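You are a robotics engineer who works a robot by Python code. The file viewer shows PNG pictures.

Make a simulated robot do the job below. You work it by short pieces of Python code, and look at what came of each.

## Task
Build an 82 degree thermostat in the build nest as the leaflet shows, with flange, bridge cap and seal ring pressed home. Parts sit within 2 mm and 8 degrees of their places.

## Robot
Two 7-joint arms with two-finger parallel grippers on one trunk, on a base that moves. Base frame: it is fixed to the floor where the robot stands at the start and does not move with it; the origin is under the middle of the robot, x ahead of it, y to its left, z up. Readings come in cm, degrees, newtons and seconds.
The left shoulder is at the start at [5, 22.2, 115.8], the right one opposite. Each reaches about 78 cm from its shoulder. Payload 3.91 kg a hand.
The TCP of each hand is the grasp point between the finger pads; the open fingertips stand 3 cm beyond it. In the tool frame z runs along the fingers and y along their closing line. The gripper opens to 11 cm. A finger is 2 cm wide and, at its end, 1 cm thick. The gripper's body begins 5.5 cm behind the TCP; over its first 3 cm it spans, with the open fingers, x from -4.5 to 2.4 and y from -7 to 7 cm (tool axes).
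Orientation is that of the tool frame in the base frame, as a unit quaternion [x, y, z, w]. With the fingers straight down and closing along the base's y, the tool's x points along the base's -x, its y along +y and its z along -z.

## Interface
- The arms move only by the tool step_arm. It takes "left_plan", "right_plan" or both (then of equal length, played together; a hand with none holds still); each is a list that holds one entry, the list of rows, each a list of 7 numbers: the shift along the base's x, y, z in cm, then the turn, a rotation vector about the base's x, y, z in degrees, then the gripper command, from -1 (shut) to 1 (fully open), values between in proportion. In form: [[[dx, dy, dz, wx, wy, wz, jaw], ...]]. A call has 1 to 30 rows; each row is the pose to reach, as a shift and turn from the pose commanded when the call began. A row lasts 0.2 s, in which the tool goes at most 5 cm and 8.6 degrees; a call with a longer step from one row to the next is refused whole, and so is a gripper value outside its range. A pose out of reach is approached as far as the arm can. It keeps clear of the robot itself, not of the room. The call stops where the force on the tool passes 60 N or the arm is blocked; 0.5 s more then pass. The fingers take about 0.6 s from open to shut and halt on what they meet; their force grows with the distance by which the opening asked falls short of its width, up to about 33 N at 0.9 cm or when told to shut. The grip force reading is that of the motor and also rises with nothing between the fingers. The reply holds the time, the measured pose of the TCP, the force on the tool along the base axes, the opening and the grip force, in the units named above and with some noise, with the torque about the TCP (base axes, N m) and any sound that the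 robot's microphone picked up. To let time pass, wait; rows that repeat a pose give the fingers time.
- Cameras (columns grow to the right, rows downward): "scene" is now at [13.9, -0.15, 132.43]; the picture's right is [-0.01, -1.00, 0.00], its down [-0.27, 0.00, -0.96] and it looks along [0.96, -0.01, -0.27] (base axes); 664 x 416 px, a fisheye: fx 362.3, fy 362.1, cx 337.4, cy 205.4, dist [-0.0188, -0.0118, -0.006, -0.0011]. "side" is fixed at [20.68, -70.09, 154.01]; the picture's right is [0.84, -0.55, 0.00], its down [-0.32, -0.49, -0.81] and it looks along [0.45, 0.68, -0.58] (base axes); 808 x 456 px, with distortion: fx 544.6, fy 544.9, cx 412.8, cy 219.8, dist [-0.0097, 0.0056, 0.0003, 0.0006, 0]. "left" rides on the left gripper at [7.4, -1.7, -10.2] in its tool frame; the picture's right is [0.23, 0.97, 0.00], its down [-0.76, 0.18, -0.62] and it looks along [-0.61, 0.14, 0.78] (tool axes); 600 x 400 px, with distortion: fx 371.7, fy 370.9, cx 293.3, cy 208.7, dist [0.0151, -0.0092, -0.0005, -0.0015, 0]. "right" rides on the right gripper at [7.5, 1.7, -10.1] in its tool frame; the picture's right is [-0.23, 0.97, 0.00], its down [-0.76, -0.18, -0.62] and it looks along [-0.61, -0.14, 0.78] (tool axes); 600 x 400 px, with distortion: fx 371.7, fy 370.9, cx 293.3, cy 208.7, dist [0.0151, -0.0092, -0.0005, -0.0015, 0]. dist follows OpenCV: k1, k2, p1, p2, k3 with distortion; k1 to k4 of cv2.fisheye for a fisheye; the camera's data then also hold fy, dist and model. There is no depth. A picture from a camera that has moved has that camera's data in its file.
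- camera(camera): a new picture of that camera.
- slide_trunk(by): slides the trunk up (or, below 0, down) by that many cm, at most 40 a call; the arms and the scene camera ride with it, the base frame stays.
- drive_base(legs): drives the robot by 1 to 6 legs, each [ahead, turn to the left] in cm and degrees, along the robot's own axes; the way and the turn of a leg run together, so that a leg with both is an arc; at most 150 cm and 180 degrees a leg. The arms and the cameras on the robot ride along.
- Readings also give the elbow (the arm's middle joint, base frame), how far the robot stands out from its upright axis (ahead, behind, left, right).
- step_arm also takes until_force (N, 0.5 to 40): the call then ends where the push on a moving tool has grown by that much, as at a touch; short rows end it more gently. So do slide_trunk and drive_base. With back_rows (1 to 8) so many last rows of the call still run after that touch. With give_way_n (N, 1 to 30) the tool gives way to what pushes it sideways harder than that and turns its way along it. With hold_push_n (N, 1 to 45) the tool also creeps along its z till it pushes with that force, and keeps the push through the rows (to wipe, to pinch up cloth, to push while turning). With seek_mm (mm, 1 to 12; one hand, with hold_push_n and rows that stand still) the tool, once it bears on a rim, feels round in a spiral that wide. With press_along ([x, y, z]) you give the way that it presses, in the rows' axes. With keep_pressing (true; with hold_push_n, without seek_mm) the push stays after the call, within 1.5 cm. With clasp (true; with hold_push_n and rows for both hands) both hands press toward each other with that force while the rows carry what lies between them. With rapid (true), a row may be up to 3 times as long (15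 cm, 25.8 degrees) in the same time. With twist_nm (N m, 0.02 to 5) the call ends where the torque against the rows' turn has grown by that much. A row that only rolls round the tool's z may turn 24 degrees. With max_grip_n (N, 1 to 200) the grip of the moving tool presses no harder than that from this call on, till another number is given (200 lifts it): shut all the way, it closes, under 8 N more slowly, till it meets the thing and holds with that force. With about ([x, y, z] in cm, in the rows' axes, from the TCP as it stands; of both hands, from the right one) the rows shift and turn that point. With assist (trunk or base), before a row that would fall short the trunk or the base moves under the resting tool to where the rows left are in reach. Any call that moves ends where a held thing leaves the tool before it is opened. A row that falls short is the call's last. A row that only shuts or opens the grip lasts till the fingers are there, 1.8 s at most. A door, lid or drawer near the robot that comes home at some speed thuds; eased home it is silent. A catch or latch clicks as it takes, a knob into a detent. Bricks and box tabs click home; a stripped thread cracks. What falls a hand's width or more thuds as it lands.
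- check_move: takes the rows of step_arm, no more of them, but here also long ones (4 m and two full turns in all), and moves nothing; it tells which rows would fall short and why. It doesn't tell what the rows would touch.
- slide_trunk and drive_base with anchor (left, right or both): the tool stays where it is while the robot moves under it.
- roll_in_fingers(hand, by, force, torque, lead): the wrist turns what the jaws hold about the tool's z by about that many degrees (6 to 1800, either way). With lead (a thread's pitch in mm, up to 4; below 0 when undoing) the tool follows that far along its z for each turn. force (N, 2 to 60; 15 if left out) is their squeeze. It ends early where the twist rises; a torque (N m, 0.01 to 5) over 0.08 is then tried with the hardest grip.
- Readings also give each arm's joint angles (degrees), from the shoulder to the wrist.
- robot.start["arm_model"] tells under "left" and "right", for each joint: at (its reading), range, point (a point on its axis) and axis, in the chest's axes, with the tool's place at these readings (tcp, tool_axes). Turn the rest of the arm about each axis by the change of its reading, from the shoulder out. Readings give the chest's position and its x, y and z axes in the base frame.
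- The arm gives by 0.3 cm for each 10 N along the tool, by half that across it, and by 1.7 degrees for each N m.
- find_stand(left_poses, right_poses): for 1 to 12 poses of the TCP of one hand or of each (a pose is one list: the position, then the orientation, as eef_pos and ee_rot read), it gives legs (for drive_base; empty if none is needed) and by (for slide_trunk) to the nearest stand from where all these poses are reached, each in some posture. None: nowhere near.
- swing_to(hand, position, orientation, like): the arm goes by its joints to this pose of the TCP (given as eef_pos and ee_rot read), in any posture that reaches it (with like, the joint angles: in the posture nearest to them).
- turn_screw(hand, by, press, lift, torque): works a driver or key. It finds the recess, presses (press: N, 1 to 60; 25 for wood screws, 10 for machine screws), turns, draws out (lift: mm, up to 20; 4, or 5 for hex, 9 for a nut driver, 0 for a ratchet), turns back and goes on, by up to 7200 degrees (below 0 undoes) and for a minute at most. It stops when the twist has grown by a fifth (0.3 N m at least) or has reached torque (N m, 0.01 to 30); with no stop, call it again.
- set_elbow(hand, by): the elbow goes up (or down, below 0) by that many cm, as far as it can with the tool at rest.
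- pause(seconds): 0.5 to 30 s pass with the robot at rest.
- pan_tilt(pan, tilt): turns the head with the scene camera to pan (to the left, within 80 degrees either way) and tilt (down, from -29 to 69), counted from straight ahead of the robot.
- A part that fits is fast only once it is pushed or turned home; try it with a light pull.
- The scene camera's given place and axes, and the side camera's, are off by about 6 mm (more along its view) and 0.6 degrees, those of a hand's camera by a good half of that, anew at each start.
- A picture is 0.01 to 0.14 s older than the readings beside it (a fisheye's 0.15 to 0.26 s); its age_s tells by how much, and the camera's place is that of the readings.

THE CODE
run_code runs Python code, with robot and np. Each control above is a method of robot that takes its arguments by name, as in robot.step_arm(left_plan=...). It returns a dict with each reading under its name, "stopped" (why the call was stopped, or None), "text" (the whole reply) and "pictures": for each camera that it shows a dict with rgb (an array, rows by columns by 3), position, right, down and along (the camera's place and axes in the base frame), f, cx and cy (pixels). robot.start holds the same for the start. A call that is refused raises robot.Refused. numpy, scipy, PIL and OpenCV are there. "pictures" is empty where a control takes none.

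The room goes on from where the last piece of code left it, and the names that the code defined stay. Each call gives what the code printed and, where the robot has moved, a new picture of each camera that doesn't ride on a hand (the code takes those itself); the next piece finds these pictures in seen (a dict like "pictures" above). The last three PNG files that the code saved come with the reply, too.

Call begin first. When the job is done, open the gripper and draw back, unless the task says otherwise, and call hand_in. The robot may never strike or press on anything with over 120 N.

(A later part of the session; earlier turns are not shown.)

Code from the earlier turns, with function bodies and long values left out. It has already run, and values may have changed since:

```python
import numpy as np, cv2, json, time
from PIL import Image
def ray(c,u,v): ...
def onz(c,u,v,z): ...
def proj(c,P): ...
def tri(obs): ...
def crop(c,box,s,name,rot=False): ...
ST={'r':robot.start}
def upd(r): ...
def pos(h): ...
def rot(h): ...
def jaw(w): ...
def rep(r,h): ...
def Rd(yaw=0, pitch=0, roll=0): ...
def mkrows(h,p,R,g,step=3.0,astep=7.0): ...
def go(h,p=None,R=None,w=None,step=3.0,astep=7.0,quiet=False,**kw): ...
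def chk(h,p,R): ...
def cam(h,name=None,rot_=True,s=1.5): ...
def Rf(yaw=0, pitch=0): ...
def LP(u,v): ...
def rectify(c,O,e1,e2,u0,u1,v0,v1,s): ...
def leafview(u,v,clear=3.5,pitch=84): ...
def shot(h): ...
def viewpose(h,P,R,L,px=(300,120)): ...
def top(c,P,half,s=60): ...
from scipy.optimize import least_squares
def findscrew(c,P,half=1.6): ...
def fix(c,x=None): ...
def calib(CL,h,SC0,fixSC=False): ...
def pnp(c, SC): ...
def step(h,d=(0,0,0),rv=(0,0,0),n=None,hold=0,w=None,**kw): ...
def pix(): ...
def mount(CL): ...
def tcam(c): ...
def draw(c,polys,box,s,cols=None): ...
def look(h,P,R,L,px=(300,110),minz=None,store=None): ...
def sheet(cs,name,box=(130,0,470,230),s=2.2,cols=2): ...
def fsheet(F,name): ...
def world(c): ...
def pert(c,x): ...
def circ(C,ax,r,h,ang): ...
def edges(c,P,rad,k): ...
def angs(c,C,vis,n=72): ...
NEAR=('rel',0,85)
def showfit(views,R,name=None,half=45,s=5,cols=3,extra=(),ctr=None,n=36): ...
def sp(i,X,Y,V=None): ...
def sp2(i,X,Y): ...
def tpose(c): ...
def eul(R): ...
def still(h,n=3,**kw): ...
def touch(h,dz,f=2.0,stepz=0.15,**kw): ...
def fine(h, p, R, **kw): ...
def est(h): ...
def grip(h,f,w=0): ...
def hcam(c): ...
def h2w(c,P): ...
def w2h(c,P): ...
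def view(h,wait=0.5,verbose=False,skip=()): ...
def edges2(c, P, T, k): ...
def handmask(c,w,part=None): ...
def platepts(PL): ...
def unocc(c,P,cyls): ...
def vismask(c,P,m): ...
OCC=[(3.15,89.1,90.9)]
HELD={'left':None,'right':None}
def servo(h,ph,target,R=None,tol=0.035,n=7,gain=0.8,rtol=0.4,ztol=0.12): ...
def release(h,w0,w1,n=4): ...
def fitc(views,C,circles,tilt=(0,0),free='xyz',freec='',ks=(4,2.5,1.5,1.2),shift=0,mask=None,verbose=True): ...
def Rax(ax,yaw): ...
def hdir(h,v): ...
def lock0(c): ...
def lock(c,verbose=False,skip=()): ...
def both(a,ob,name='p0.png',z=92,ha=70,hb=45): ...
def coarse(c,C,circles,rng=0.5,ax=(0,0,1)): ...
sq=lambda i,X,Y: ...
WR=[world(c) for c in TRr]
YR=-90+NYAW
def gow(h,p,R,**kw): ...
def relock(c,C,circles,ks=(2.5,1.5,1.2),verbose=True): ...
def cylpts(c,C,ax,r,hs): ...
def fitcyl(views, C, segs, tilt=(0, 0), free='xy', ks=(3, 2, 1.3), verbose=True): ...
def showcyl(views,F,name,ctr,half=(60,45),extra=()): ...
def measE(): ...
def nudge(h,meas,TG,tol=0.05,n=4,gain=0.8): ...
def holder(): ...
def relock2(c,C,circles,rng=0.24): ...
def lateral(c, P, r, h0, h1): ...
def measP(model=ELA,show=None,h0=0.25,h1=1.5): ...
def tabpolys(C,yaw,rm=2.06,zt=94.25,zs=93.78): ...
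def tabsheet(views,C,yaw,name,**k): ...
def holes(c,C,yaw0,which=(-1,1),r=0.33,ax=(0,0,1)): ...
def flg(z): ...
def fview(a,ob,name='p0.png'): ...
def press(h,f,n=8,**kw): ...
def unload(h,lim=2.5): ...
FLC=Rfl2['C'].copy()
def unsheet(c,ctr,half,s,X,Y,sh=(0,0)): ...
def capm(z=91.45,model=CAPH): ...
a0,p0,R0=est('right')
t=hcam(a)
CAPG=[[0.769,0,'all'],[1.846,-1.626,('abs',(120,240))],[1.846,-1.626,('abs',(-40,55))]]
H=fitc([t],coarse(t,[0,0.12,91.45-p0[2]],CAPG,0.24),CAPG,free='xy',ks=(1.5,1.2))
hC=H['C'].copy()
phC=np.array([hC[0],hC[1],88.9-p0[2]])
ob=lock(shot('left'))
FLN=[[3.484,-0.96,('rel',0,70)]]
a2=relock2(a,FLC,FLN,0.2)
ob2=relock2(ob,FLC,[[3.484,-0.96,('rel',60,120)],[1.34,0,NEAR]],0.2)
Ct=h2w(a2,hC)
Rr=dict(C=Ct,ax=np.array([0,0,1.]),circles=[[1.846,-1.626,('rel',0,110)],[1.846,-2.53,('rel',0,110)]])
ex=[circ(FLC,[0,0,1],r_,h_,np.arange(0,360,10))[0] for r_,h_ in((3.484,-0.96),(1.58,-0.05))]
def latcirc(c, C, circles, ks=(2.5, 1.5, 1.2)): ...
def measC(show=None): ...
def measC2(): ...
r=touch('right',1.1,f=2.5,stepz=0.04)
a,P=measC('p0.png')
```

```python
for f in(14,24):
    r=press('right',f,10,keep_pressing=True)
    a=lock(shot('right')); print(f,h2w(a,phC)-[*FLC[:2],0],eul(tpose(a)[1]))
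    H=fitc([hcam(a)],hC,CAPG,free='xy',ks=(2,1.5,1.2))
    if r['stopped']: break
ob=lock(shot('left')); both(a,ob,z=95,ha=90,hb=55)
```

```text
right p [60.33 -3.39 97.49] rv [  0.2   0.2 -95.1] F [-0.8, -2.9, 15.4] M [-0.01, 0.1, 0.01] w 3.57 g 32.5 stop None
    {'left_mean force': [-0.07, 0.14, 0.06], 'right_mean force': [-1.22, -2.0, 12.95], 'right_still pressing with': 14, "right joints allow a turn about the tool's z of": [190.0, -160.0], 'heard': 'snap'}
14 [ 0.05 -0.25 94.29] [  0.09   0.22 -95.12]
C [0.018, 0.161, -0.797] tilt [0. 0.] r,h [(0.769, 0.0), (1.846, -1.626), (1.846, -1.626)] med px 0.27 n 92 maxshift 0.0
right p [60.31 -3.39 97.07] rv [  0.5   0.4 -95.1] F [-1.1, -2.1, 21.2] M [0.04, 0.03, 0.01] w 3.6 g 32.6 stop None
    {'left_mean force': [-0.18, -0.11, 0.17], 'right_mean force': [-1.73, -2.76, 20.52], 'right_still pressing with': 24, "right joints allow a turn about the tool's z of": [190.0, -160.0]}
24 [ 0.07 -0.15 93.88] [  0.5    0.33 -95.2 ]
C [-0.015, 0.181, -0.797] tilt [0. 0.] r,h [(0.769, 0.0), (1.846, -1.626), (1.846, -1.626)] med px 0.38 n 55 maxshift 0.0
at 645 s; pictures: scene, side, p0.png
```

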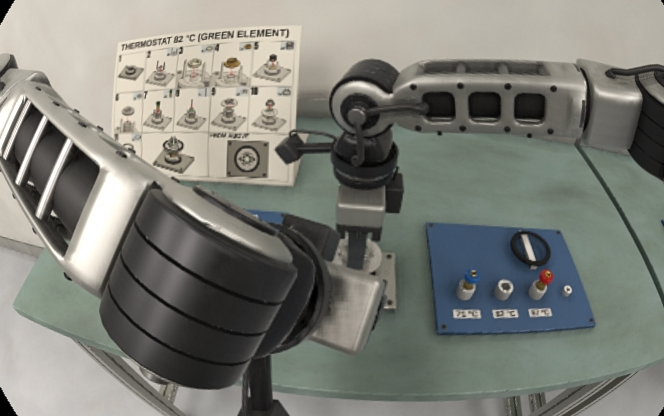

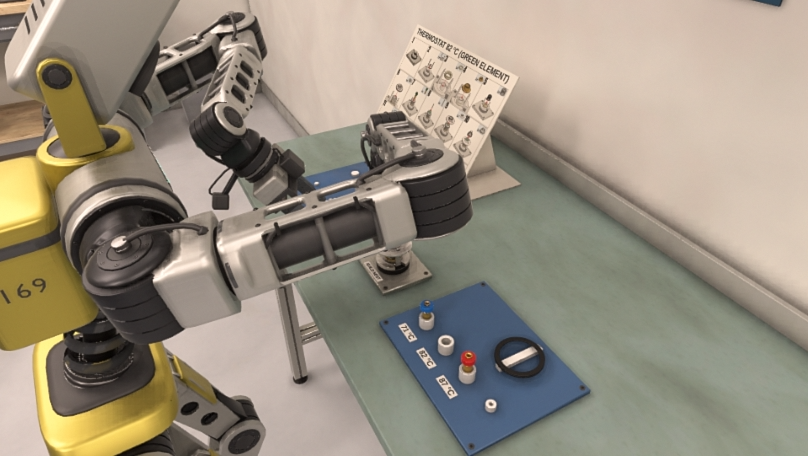

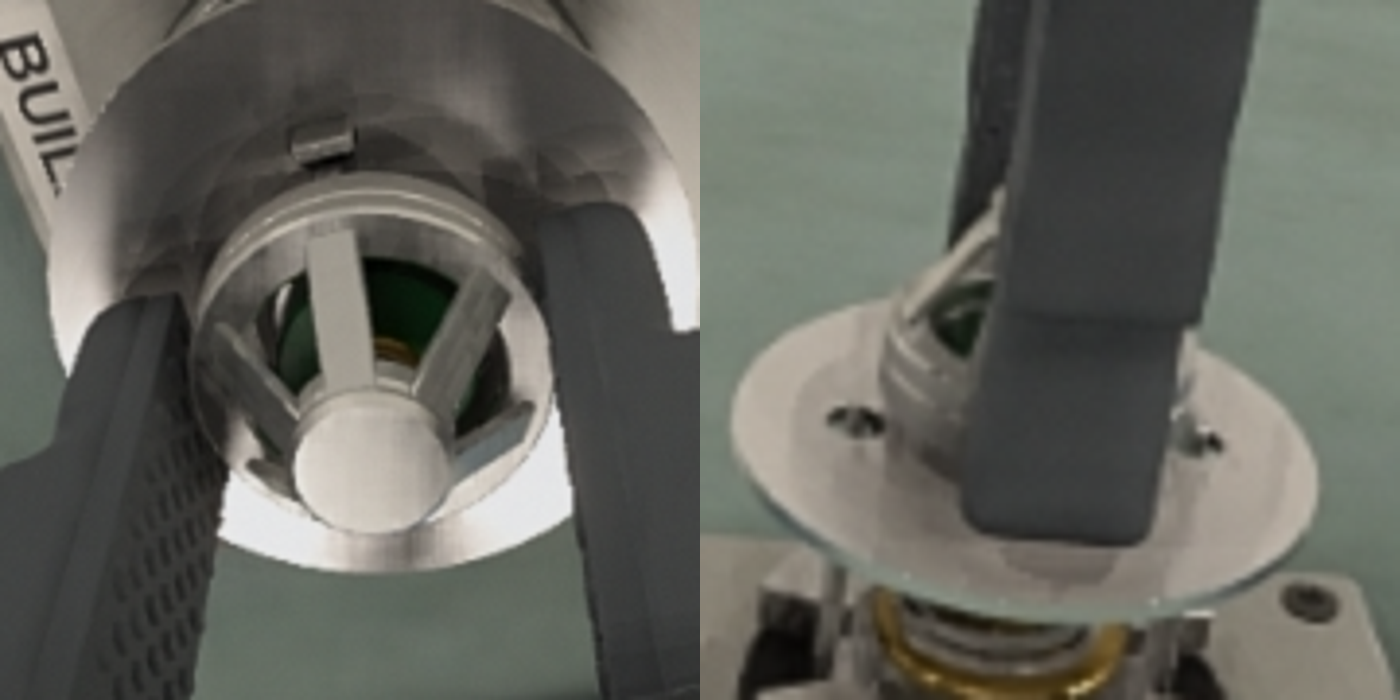

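```python
unload('right',3.0)
release('right',3.6,5.6,3); HELD['right']=None
r=step('right',(0,0,4.5),n=5); rep(r,'right')
step('right',(0,0,1.0),w=10,hold=2)
OCC[:]=[(3.15,89.1,90.9),(2.3,90.9,93.7),(3.55,93.7,93.95),(1.9,93.9,95.4),(1.2,95.4,97.1)]
a=view('right',verbose=True)
step('right',(1,-12,1)); upd(robot.pause(seconds=0.5)); ob=lock(shot('left'))
both(a,ob,z=94.5,ha=85,hb=55)
Vz=[WR[2],WR[5],WR[8]]
SE=[[3.9,0,('rel',100,180)],[3.15,0,NEAR],[3.9,-0.5,('rel',0,70)]]
Rse=fitc(Vz,[64.35,-33.2,90.2],SE,free='xyzt',freec='rh',shift=1,ks=(5,4,3,2,1.2))
showfit(Vz,Rse,'p1.png',half=80,s=3.2,n=24)
```

```text
force [-1.21, -1.27, 21.06] [60.17 -3.32 96.96]
  force [-0.26, -0.48, 16.39] [60.34 -3.46 96.92]
  force [0.46, -1.61, 10.62] [60.34 -3.45 96.93]
  force [1.28, 0.95, 6.79] [60.34 -3.46 96.93]
  force [-0.74, 1.6, 3.13] [60.37 -3.47 96.93]
  force [-0.8, 1.2, 3.26] [60.37 -3.48 96.93]
  force [0.12, 1.75, 2.35] [60.39 -3.52 96.85]
right p [60.41 -3.56 96.83] rv [  0.1   0.3 -94.9] F [0.2, -0.5, -0.2] M [-0.01, 0.02, 0.0] w 5.62 g 0.1 stop None
right p [ 60.24  -3.41 101.23] rv [  0.1   0.3 -95. ] F [0.2, 0.0, -0.4] M [-0.01, -0.01, 0.03] w 5.62 g 0.2 stop None
lock (1, 39) [-0.03  0.03 -0.08  0.07  0.02 -0.07] med 0.17
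C [64.233, -33.174, 90.197] tilt [-0.   0.4] r,h [(3.774, 0.0), (2.957, 0.041), (3.743, -0.393)] med px 0.21 n 256 maxshift 2.0
at 658 s; pictures: scene, side, p0.png, p1.png
```

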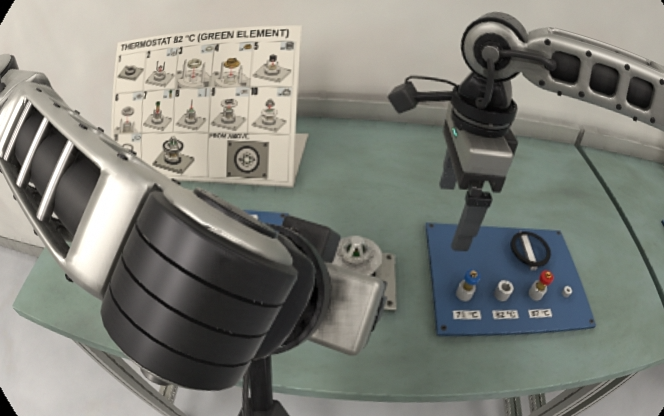

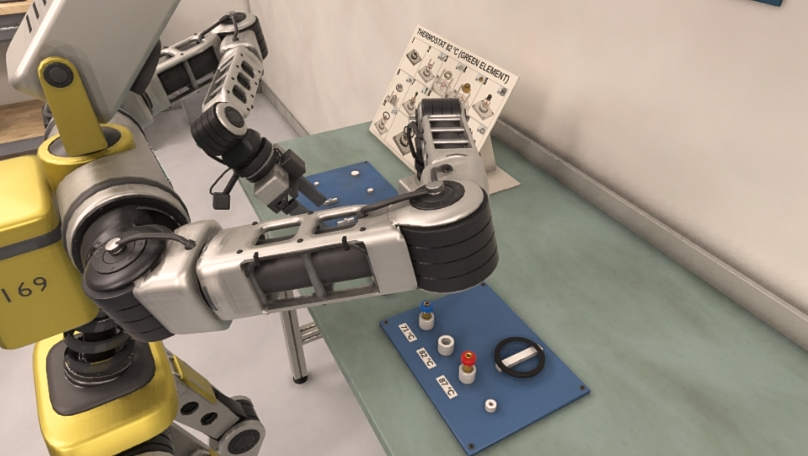

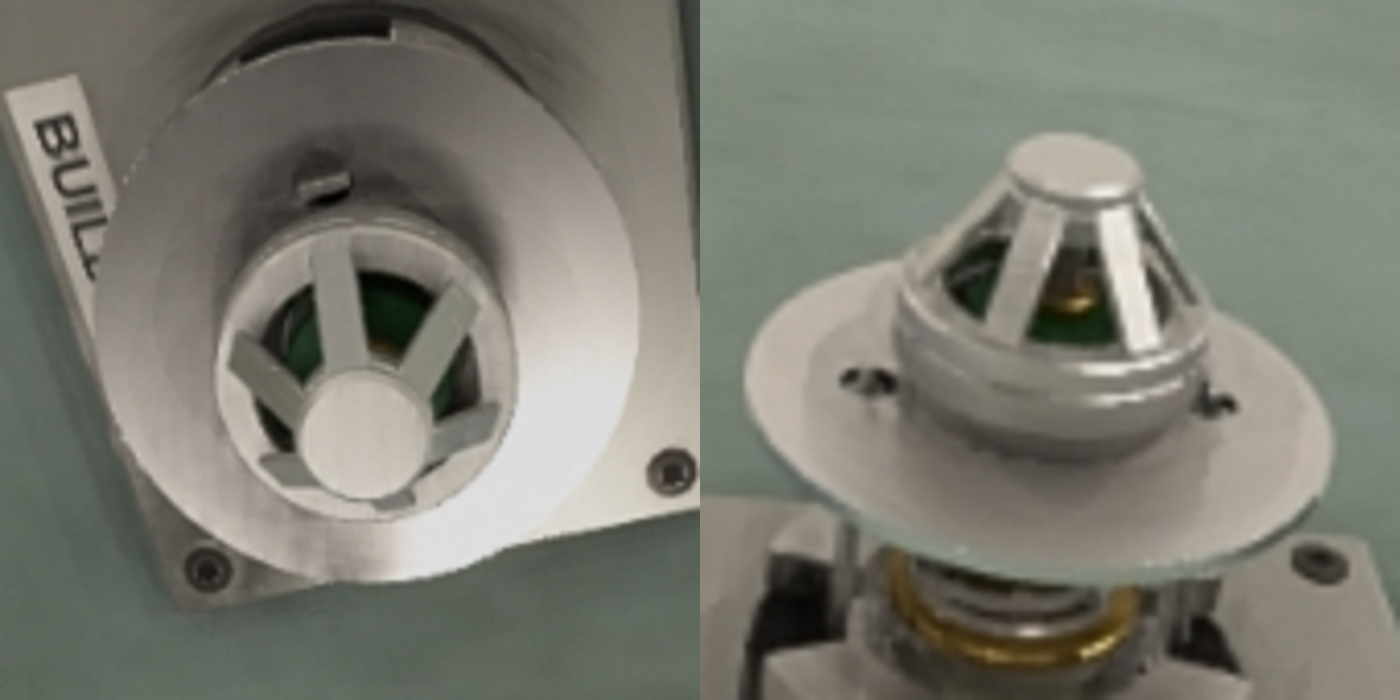

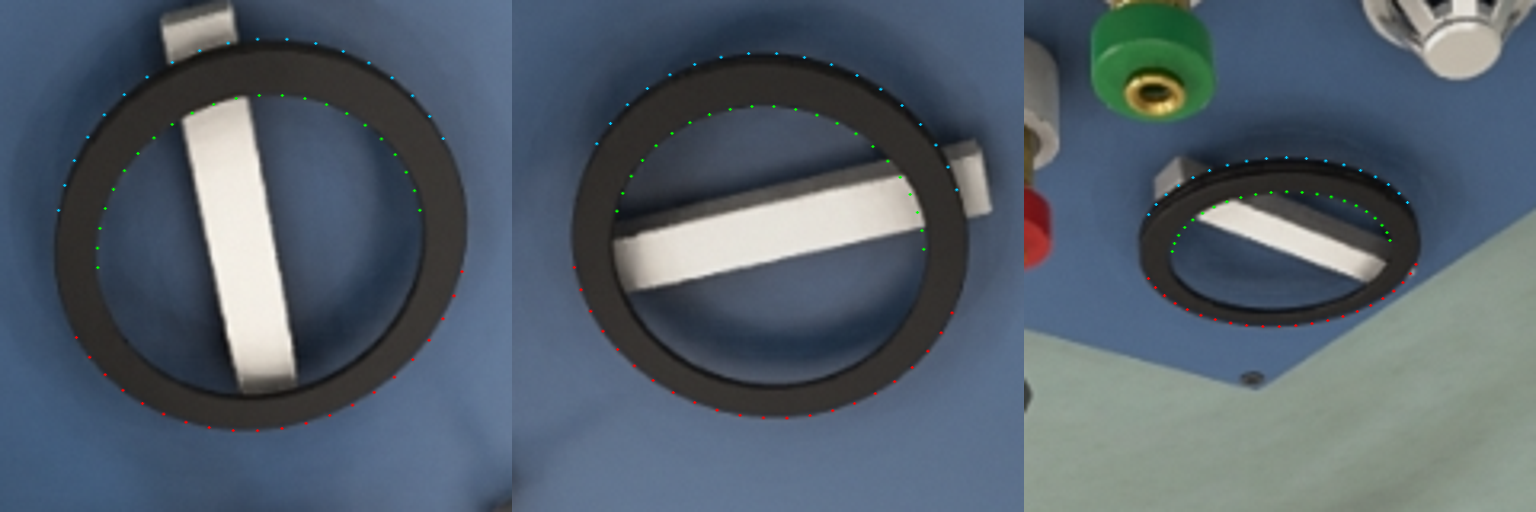

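```python
SC_=Rse['C'].copy()
gow('right',[63,-27,103],Rd(-150),quiet=True,w=9.8)
gow('right',[*SC_[:2],99],Rd(YR-90),quiet=True)
gow('right',[*SC_[:2],95.3],Rd(YR-90))
SEH=[[3.774,0,('rel',130,180)],[2.957,0.04,NEAR],[3.743,-0.39,('rel',0,55)]]
def sealm(z=90.2):
    a,p,R=est('right'); t=hcam(a); H=fitc([t],coarse(t,[0,0.12,z-p[2]],SEH,0.36),SEH,free='xy',ks=(1.5,1.2)); H2=fitc([t],H['C'],SEH,free='xyzt',ks=(1.5,1.2)); return a,t,H,p
a,t,H,p=sealm()
r=step('right',hdir('right',[*(H['C'][:2]-[0,0.12]),92.62-p[2]]),n=9,until_force=2.5); rep(r,'right')
a,t,H,p=sealm(); print(p)
e=H['C'][:2]-[0,0.12]
if np.abs(e).max()>0.1:
    step('right',hdir('right',[*(e*0.8),0]),n=1,hold=1); a,t,H,p=sealm()
showfit([t],H,'p0.png',half=130,s=3.2,n=24)
```

```text
right p [ 64.19 -33.13  95.1 ] rv [  0.1   0.  175.1] F [0.4, -0.4, -0.9] M [0.0, 0.01, -0.02] w 9.81 g 0.1 stop None
C [0.044, 0.044, -5.083] tilt [0. 0.] r,h [(3.774, 0.0), (2.957, 0.04), (3.743, -0.39)] med px 0.2 n 53 maxshift 0.0
C [0.003, 0.041, -4.932] tilt [0.5 0.9] r,h [(3.774, 0.0), (2.957, 0.04), (3.743, -0.39)] med px 0.14 n 71 maxshift 0.0
right p [ 64.14 -32.99  92.46] rv [  0.1   0.  175.2] F [-0.1, 0.1, -0.4] M [0.01, -0.01, 0.02] w 9.81 g 0.0 stop None
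C [-0.079, 0.265, -2.447] tilt [0. 0.] r,h [(3.774, 0.0), (2.957, 0.04), (3.743, -0.39)] med px 0.19 n 48 maxshift 0.0
C [-0.113, 0.263, -2.331] tilt [0.3 0.9] r,h [(3.774, 0.0), (2.957, 0.04), (3.743, -0.39)] med px 0.12 n 61 maxshift 0.0
[ 64.1  -32.98  92.65]
C [0.05, 0.185, -2.515] tilt [0. 0.] r,h [(3.774, 0.0), (2.957, 0.04), (3.743, -0.39)] med px 0.2 n 40 maxshift 0.0
C [-0.007, 0.18, -2.326] tilt [0.4 0.9] r,h [(3.774, 0.0), (2.957, 0.04), (3.743, -0.39)] med px 0.1 n 61 maxshift 0.0
at 667 s; pictures: scene, side, p0.png
```

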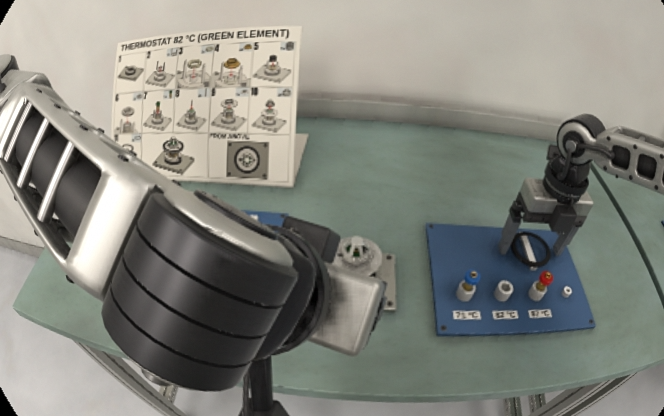

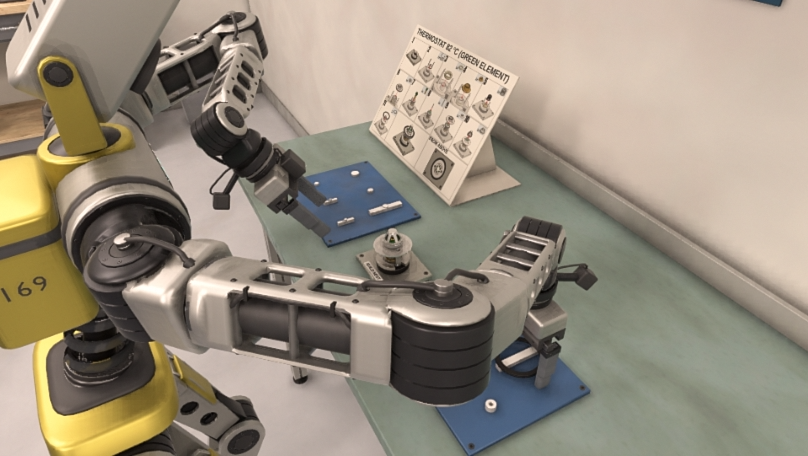

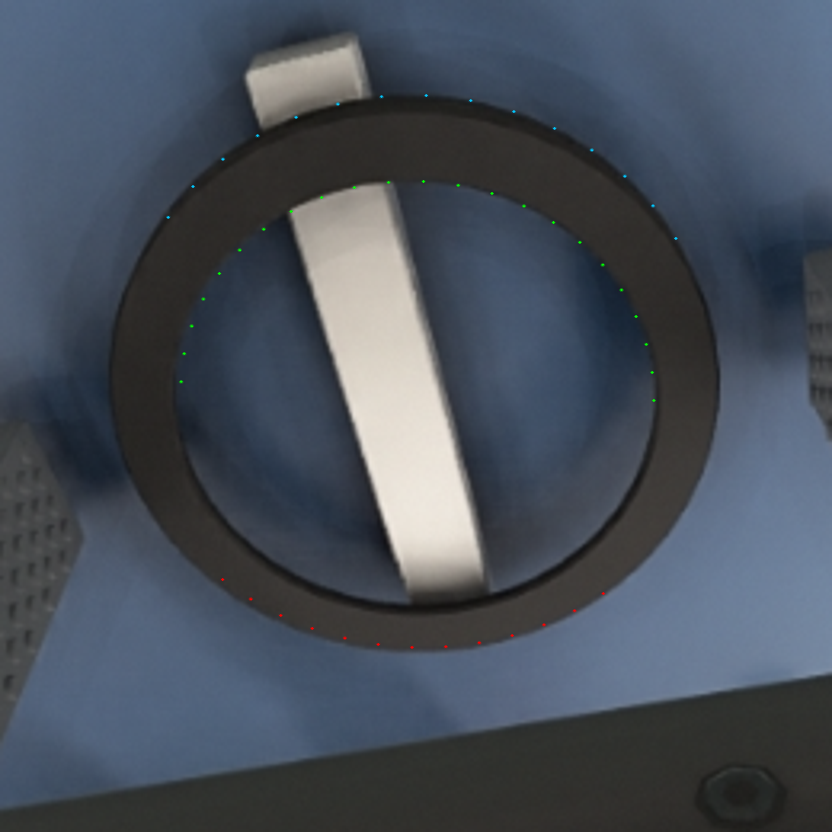

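```python
grip('right',22)
a0,p0,R0=est('right'); print(p0,eul(R0))
step('right',(0,0,1.5),n=5); r=step('right',(0,0,8.5)); rep(r,'right')
upd(robot.pause(seconds=0.5)); a=shot('right'); t=hcam(a)
Hs=fitc([t],[0,0.13,-2.4],SEH,free='xyzt',ks=(3,2,1.5,1.2))
showfit([t],Hs,'p1.png',half=130,s=3.2,n=24)
hS=Hs['C'].copy(); HELD['right']=(3.85,2.2,3.0)
go('right',[62,-20,104],Rd(-130),quiet=True)
gow('right',[60.3,-3.4,103],Rd(YR),quiet=True)
r=gow('right',[60.25,-3.4,100.6],Rd(YR))
a=view('right',verbose=True); ob=lock(shot('left'),True)
print(h2w(a,hS)); both(a,ob,z=96,ha=125,hb=70)
```

```text
right p [ 64.2  -33.07  92.56] rv [  0.1   0.  175.2] F [0.9, -0.3, 0.2] M [0.0, -0.02, -0.02] w 7.45 g 19.6 stop None
[ 64.15 -33.12  92.71] [  0.08   0.03 175.16]
right p [ 64.18 -33.22 102.35] rv [  0.1   0.  175.2] F [-0.3, -0.1, 0.2] M [0.01, -0.01, 0.01] w 7.45 g 19.8 stop None
C [-0.01, 0.138, -2.298] tilt [0.4 1.2] r,h [(3.774, 0.0), (2.957, 0.04), (3.743, -0.39)] med px 0.2 n 76 maxshift 0.0
right p [ 60.47  -3.29 100.31] rv [  0.3  -0.1 -95. ] F [0.7, 0.2, 0.0] M [0.03, 0.01, -0.01] w 7.45 g 19.1 stop None
lock (0, 23) [-0.03 -0.11 -0.03 -0.14  0.   -0.01] med 0.26
lock (4, 56) [ 0.02 -0.02 -0.08 -0.07 -0.15  0.01] med 0.71
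[60.53 -3.49 98.15]
at 677 s; pictures: scene, side, p1.png, p0.png
```

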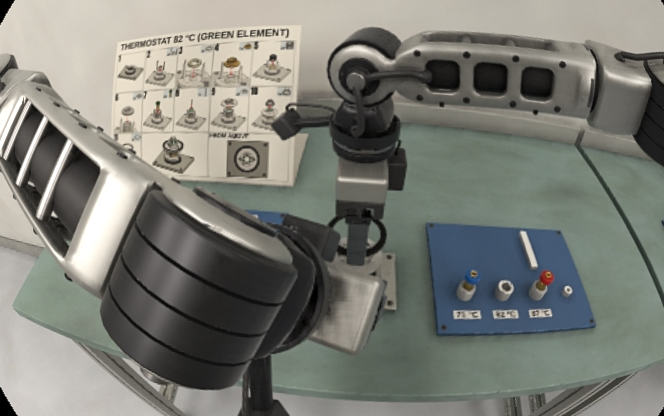

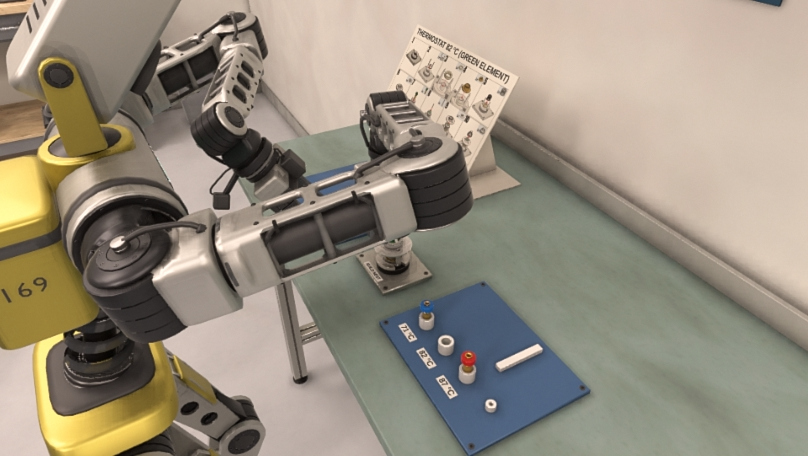

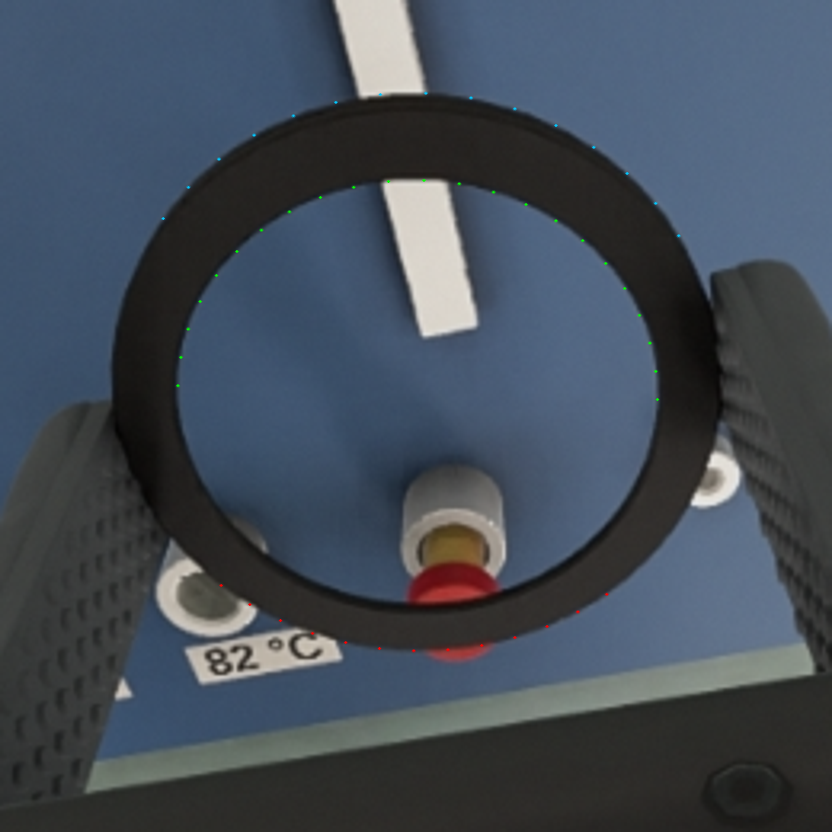

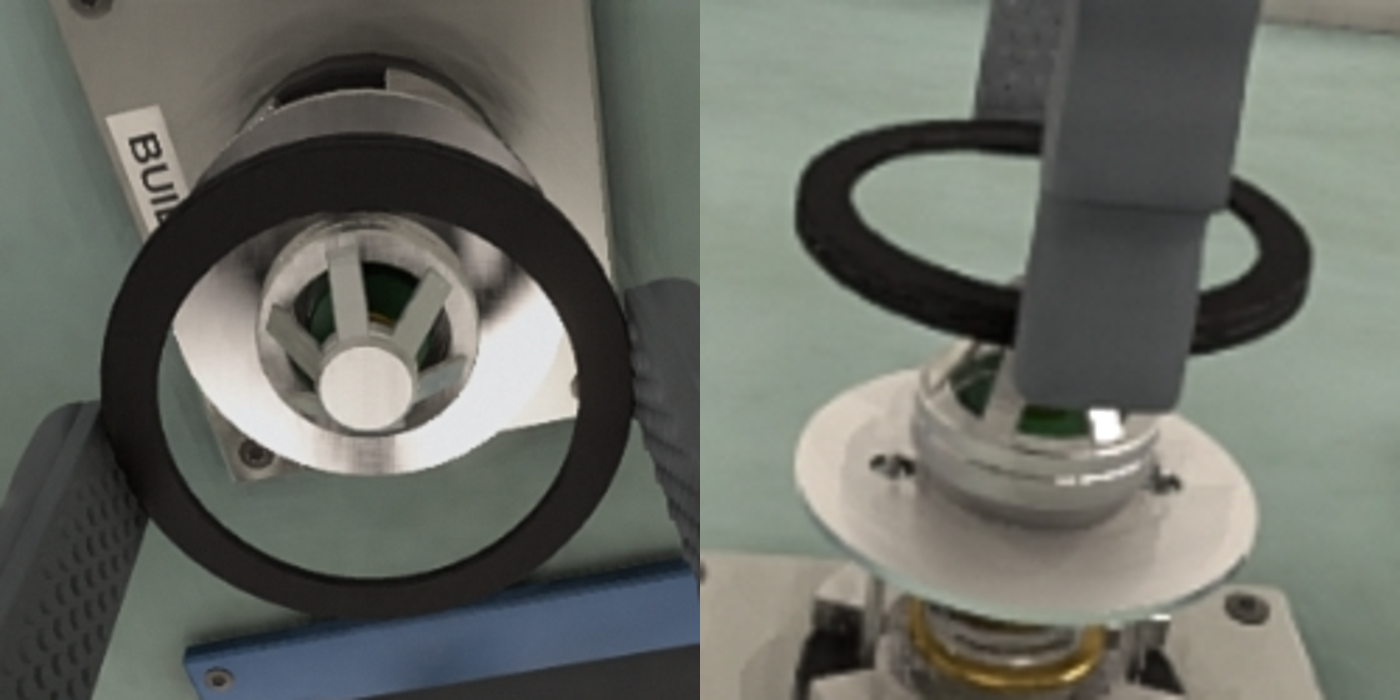

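```python
a2=relock2(a,FLC,[[3.484,-0.96,('rel',0,35)],[3.484,-0.96,('rel',120,180)]],0.28)
Cc=fitc([a2],[*FLC[:2],96.85],[[0.769,0,'all'],[1.846,-1.626,('rel',0,130)]],free='xyz',ks=(2.5,1.5,1.2))
CAPC=Cc['C'].copy(); CAPM=[[0.769,0,'all'],[1.846,-1.626,('rel',40,130)]]
def measS(show=None):
    a=view('right'); ob=lock(shot('left'))
    a2=relock2(a,CAPC,CAPM,0.28); ob2=relock2(ob,FLC,[[3.484,-0.96,('rel',25,85)]],0.28)
    Ct=h2w(a2,hS); ydir=tpose(a2)[1].apply([1,0,0]); ydir[2]=0
    C1=Ct+ydir*0.08
    x,s,n=latcirc(ob2,C1,[[3.774,0,('rel',88,115)],[3.76,-0.39,('rel',45,80)]],ks=(3,2,1.2))
    C2=C1+ydir*x[0]/(ydir@s)
    print('  own',np.round(Ct-[*FLC[:2],0],3).tolist(),'obs',np.round(x,3),n,'-> both',np.round(C2-[*FLC[:2],0],3).tolist(),eul(tpose(a2)[1]))
    if show:
        Rr=dict(C=C2+[0,0,x[1]],ax=np.array([0,0,1.]),circles=[[3.774,0,('rel',60,130)],[3.76,-0.39,('rel',0,85)]])
        ex=[circ(FLC,[0,0,1],3.484,-0.96,np.arange(0,360,10))[0],circ(CAPC,[0,0,1],1.846,-1.626,np.arange(0,360,15))[0]]
        Image.fromarray(np.hstack([showfit([a2],dict(Rr,C=Ct),None,half=120,s=3,n=18,extra=ex,ctr=FLC),showfit([ob2],Rr,None,half=60,s=6,n=18,extra=ex,ctr=FLC)])).save(show)
    return a2,C2
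a,P=measS()
r=step('right',[*(FLC[:2]-P[:2]),95.1-P[2]],n=10,until_force=2.5); rep(r,'right')
a,P=measS('p0.png')
```

```text
relock right [0.028, -0.189] 0.23 33
C [60.296, -3.514, 96.744] tilt [0. 0.] r,h [(0.769, 0.0), (1.846, -1.626)] med px 0.37 n 89 maxshift 0.0
  relock right [0.028, -0.21] 0.33 78
  relock left [-0.147, 0.022] 0.09 23
  own [0.216, 0.101, 98.182] obs [ 0.07 -0.09] 25 -> both [0.217, 0.115, 98.182] [  0.26  -0.25 -94.85]
right p [60.15 -3.49 97.32] rv [  0.3  -0.1 -94.9] F [0.1, -0.6, 0.8] M [0.02, -0.05, 0.01] w 7.45 g 19.3 stop None
  relock right [0.082, -0.248] 0.3 81
  relock left [-0.331, 0.03] 0.47 18
  own [-0.117, -0.011, 95.137] obs [0.05 0.01] 24 -> both [-0.115, 0.013, 95.137] [  0.28  -0.19 -94.94]
at 681 s; pictures: scene, side, p0.png
```

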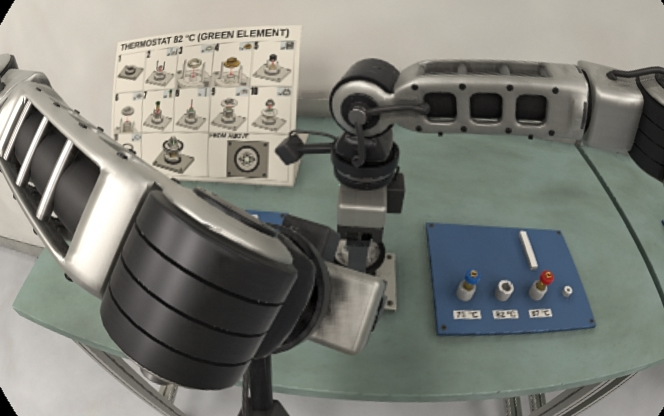

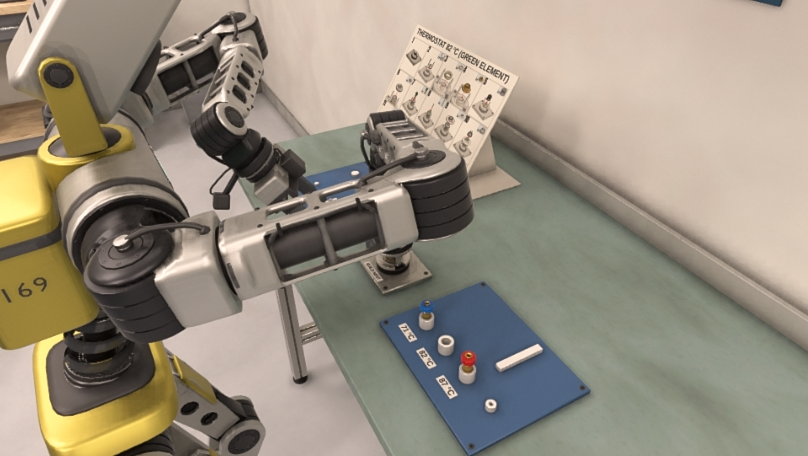

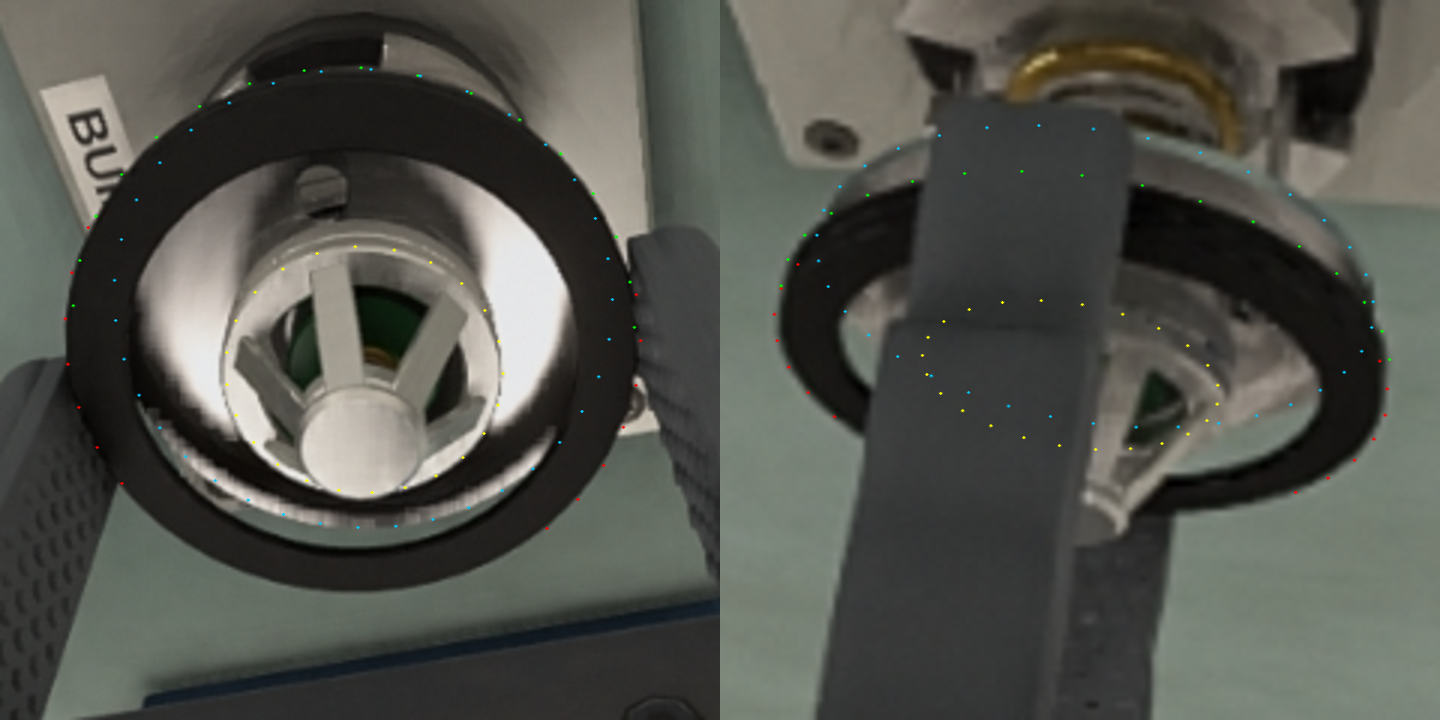

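```python
step('right',(0.09,0,-0.3),n=2,hold=1)
def measS2():
    a=view('right'); a2=relock2(a,CAPC,CAPM,0.28); P=h2w(a2,hS)+[0,0.025,0]; print('  ',np.round(P-[*FLC[:2],0],3).tolist()); return a2,P
a,P=nudge('right',measS2,FLC[:2],tol=0.05,n=5,gain=0.7)
r=touch('right',1.1,f=2.5,stepz=0.04)
a,P=measS2(); rep(ST['r'],'right')
Hs2=fitc([hcam(a)],hS,SEH,free='xyzt',ks=(3,2,1.5,1.2))
ob=lock(shot('left')); both(a,ob,z=94,ha=125,hb=62)
```

```text
relock right [0.071, -0.229] 0.41 93
   [-0.135, 0.003, 94.72]
  relock right [0.08, -0.224] 0.4 83
   [-0.045, -0.003, 94.706]
right p [60.39 -3.51 96.22] rv [  0.3  -0.1 -94.9] F [-0.4, 0.5, 0.9] M [0.07, -0.05, 0.02] w 7.45 g 19.2 stop stopped in row 20 (right hand): the force on the tool changed by as much as was asked; the commanded pose now lies on the row's line, as far along as the tool got
  relock right [0.096, -0.284] 0.31 77
   [-0.014, 0.045, 94.144]
right p [60.39 -3.51 96.22] rv [  0.3  -0.1 -94.9] F [0.3, 0.0, 0.0] M [0.04, -0.07, 0.01] w 7.45 g 19.5 stop None
C [-0.021, 0.143, -2.266] tilt [0.7 1.3] r,h [(3.774, 0.0), (2.957, 0.04), (3.743, -0.39)] med px 0.23 n 73 maxshift 0.0
at 688 s; pictures: scene, side, p0.png
```

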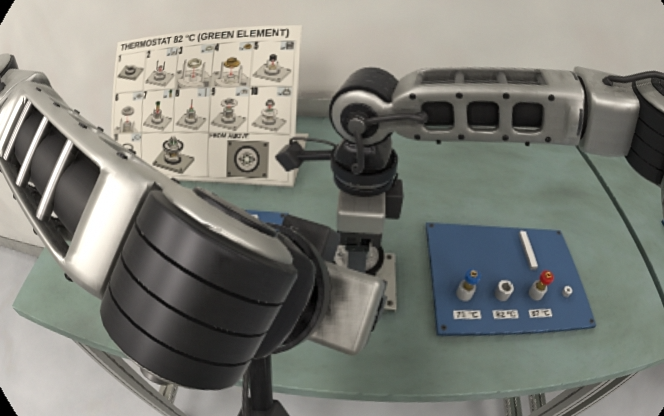

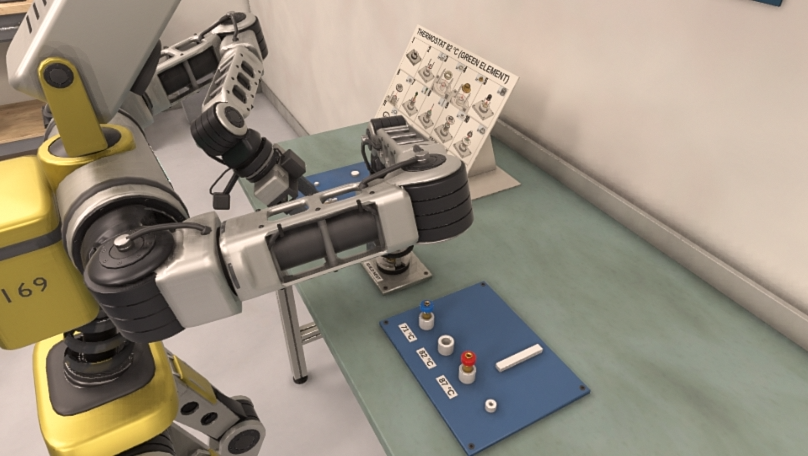

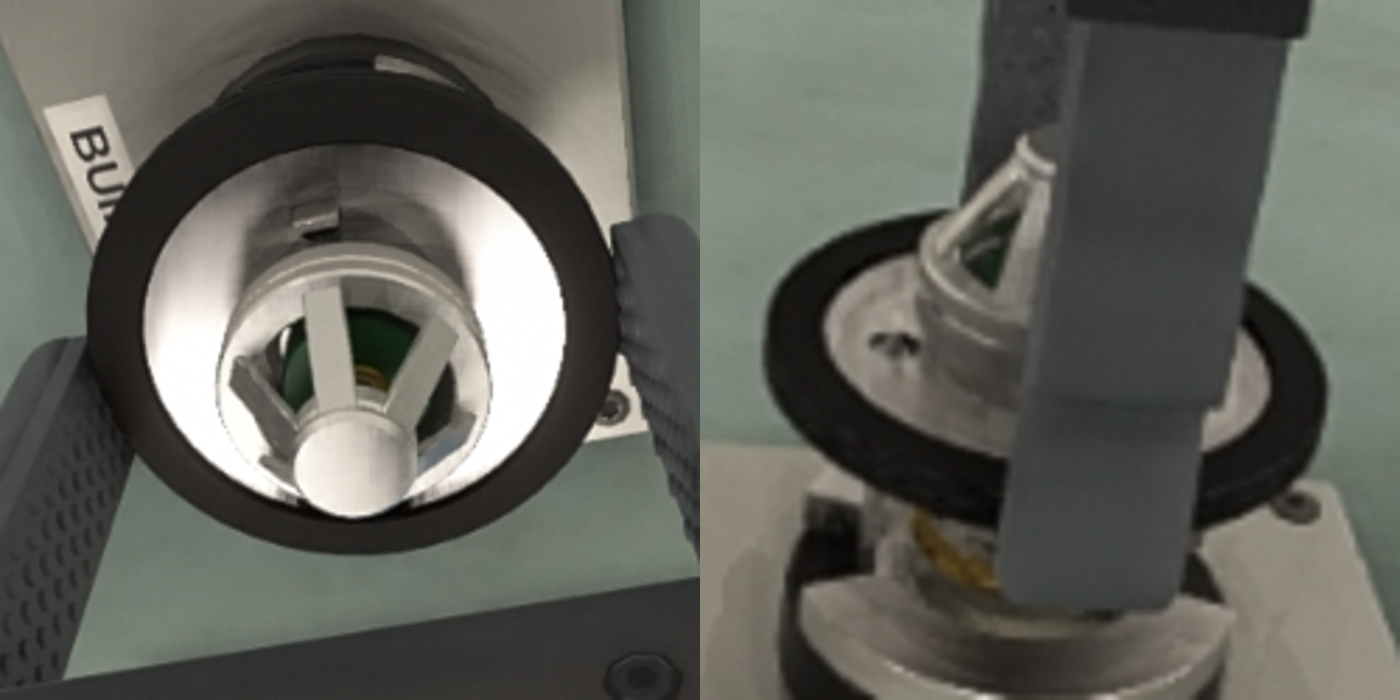

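```python
r=step('right',n=1,hold=2,max_grip_n=32); rep(r,'right')
for f in(10,15):
    r=press('right',f,10,keep_pressing=True)
    a=lock(shot('right')); print(f,h2w(a,hS)-[*FLC[:2],0],eul(tpose(a)[1]))
    Hs2=fitc([hcam(a)],hS,SEH,free='xyzt',ks=(3,2,1.5,1.2))
    if r['stopped'] or r.get('heard'): break
ob=lock(shot('left')); both(a,ob,z=94,ha=125,hb=62)
```

```text
right p [60.41 -3.51 96.22] rv [  0.2   0.  -94.8] F [-0.2, 1.0, -0.8] M [-0.03, -0.02, 0.02] w 7.41 g 32.3 stop None
right p [60.39 -3.51 96.21] rv [  0.4  -0.1 -94.8] F [-1.2, -2.3, 9.2] M [-0.08, -0.04, 0.0] w 7.41 g 32.0 stop None
    {'left_mean force': [-0.01, 0.11, -0.01], 'right_mean force': [-1.48, -1.61, 9.6], 'right_still pressing with': 10, "right joints allow a turn about the tool's z of": [200.0, -160.0]}
10 [ 0.09 -0.3  94.16] [  0.34  -0.04 -94.98]
C [-0.022, 0.143, -2.263] tilt [0.7 1.3] r,h [(3.774, 0.0), (2.957, 0.04), (3.743, -0.39)] med px 0.23 n 70 maxshift 0.0
right p [60.39 -3.5  96.21] rv [  0.4   0.1 -94.8] F [-1.3, -2.0, 13.8] M [-0.01, -0.02, -0.01] w 7.41 g 31.9 stop None
    {'left_mean force': [0.08, -0.01, 0.05], 'right_mean force': [-1.87, -2.27, 14.34], 'right_still pressing with': 15, "right joints allow a turn about the tool's z of": [200.0, -160.0]}
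15 [ 0.1  -0.28 94.15] [  0.37  -0.02 -95.  ]
C [-0.021, 0.143, -2.265] tilt [0.7 1.3] r,h [(3.774, 0.0), (2.957, 0.04), (3.743, -0.39)] med px 0.23 n 72 maxshift 0.0
at 693 s; pictures: scene, side, p0.png
```

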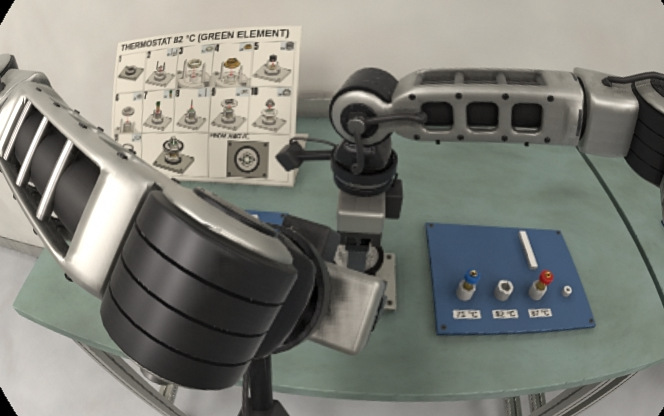

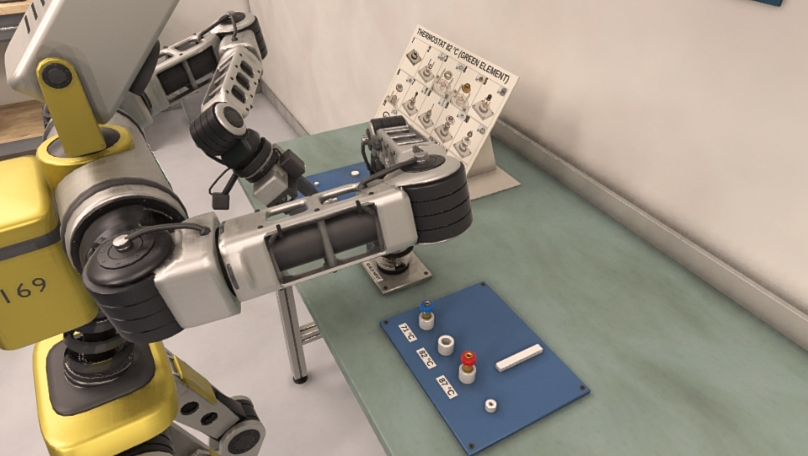

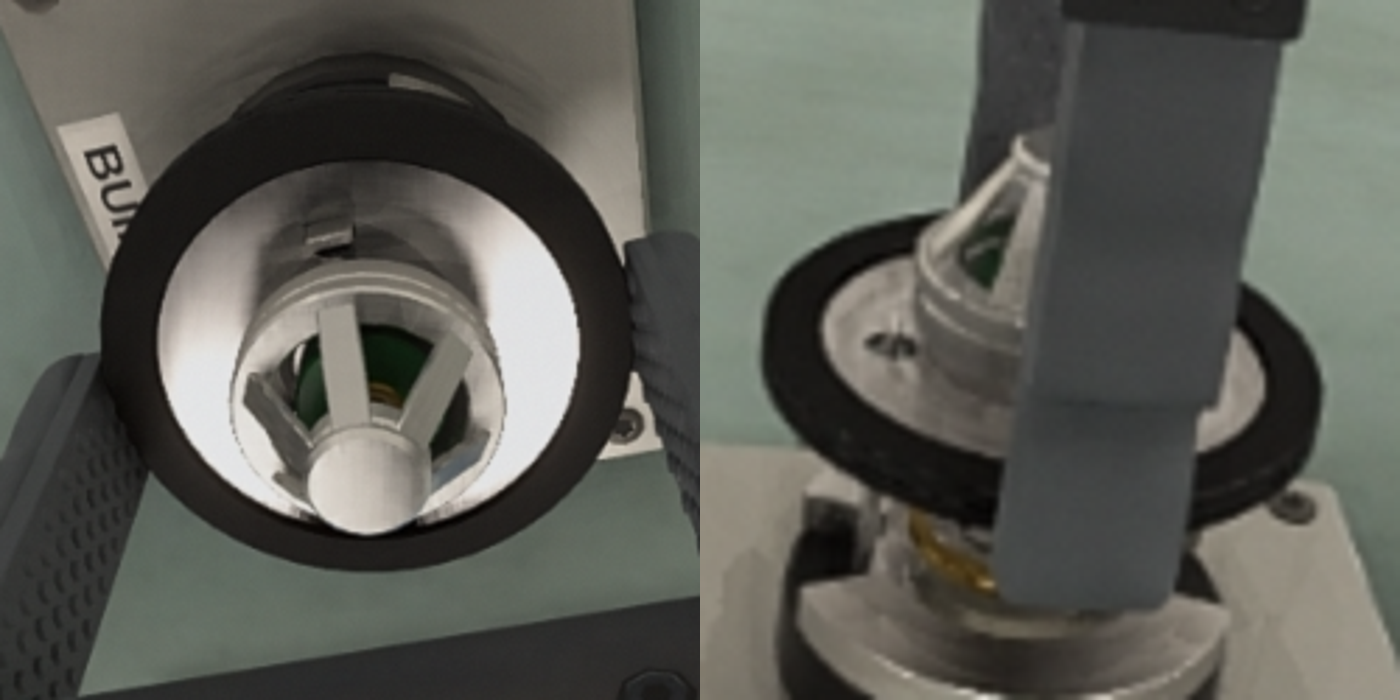

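```python
for f in(19,23):
    r=press('right',f,10,keep_pressing=True)
    a=lock(shot('right')); print(f,h2w(a,hS)-[*FLC[:2],0],eul(tpose(a)[1]))
    Hs2=fitc([hcam(a)],hS,SEH,free='xyzt',ks=(3,2,1.5,1.2))
    if r['stopped'] or r.get('heard') or Hs2['C'][2]>-2.15: break
ob=lock(shot('left')); both(a,ob,z=94,ha=125,hb=62)
```

```text
right p [60.39 -3.5  96.21] rv [  0.5   0.  -94.8] F [-2.0, -2.9, 17.2] M [-0.04, 0.02, -0.01] w 7.41 g 32.6 stop None
    {'left_mean force': [0.19, 0.1, -0.1], 'right_mean force': [-2.4, -2.92, 18.61], 'right_still pressing with': 19, "right joints allow a turn about the tool's z of": [200.0, -160.0]}
19 [ 0.09 -0.28 94.13] [  0.4    0.01 -95.01]
C [-0.022, 0.143, -2.264] tilt [0.7 1.3] r,h [(3.774, 0.0), (2.957, 0.04), (3.743, -0.39)] med px 0.23 n 69 maxshift 0.0
right p [60.39 -3.5  96.2 ] rv [  0.5   0.2 -94.9] F [-2.8, -1.0, 22.6] M [-0.03, 0.06, -0.02] w 7.41 g 32.3 stop None
    {'left_mean force': [0.08, -0.03, -0.09], 'right_mean force': [-2.73, -2.27, 22.49], 'right_still pressing with': 23, "right joints allow a turn about the tool's z of": [200.0, -160.0]}
23 [ 0.1  -0.11 94.11] [  0.45   0.12 -94.93]
C [-0.022, 0.144, -2.263] tilt [0.6 1.3] r,h [(3.774, 0.0), (2.957, 0.04), (3.743, -0.39)] med px 0.22 n 73 maxshift 0.0
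at 698 s; pictures: scene, side, p0.png
```

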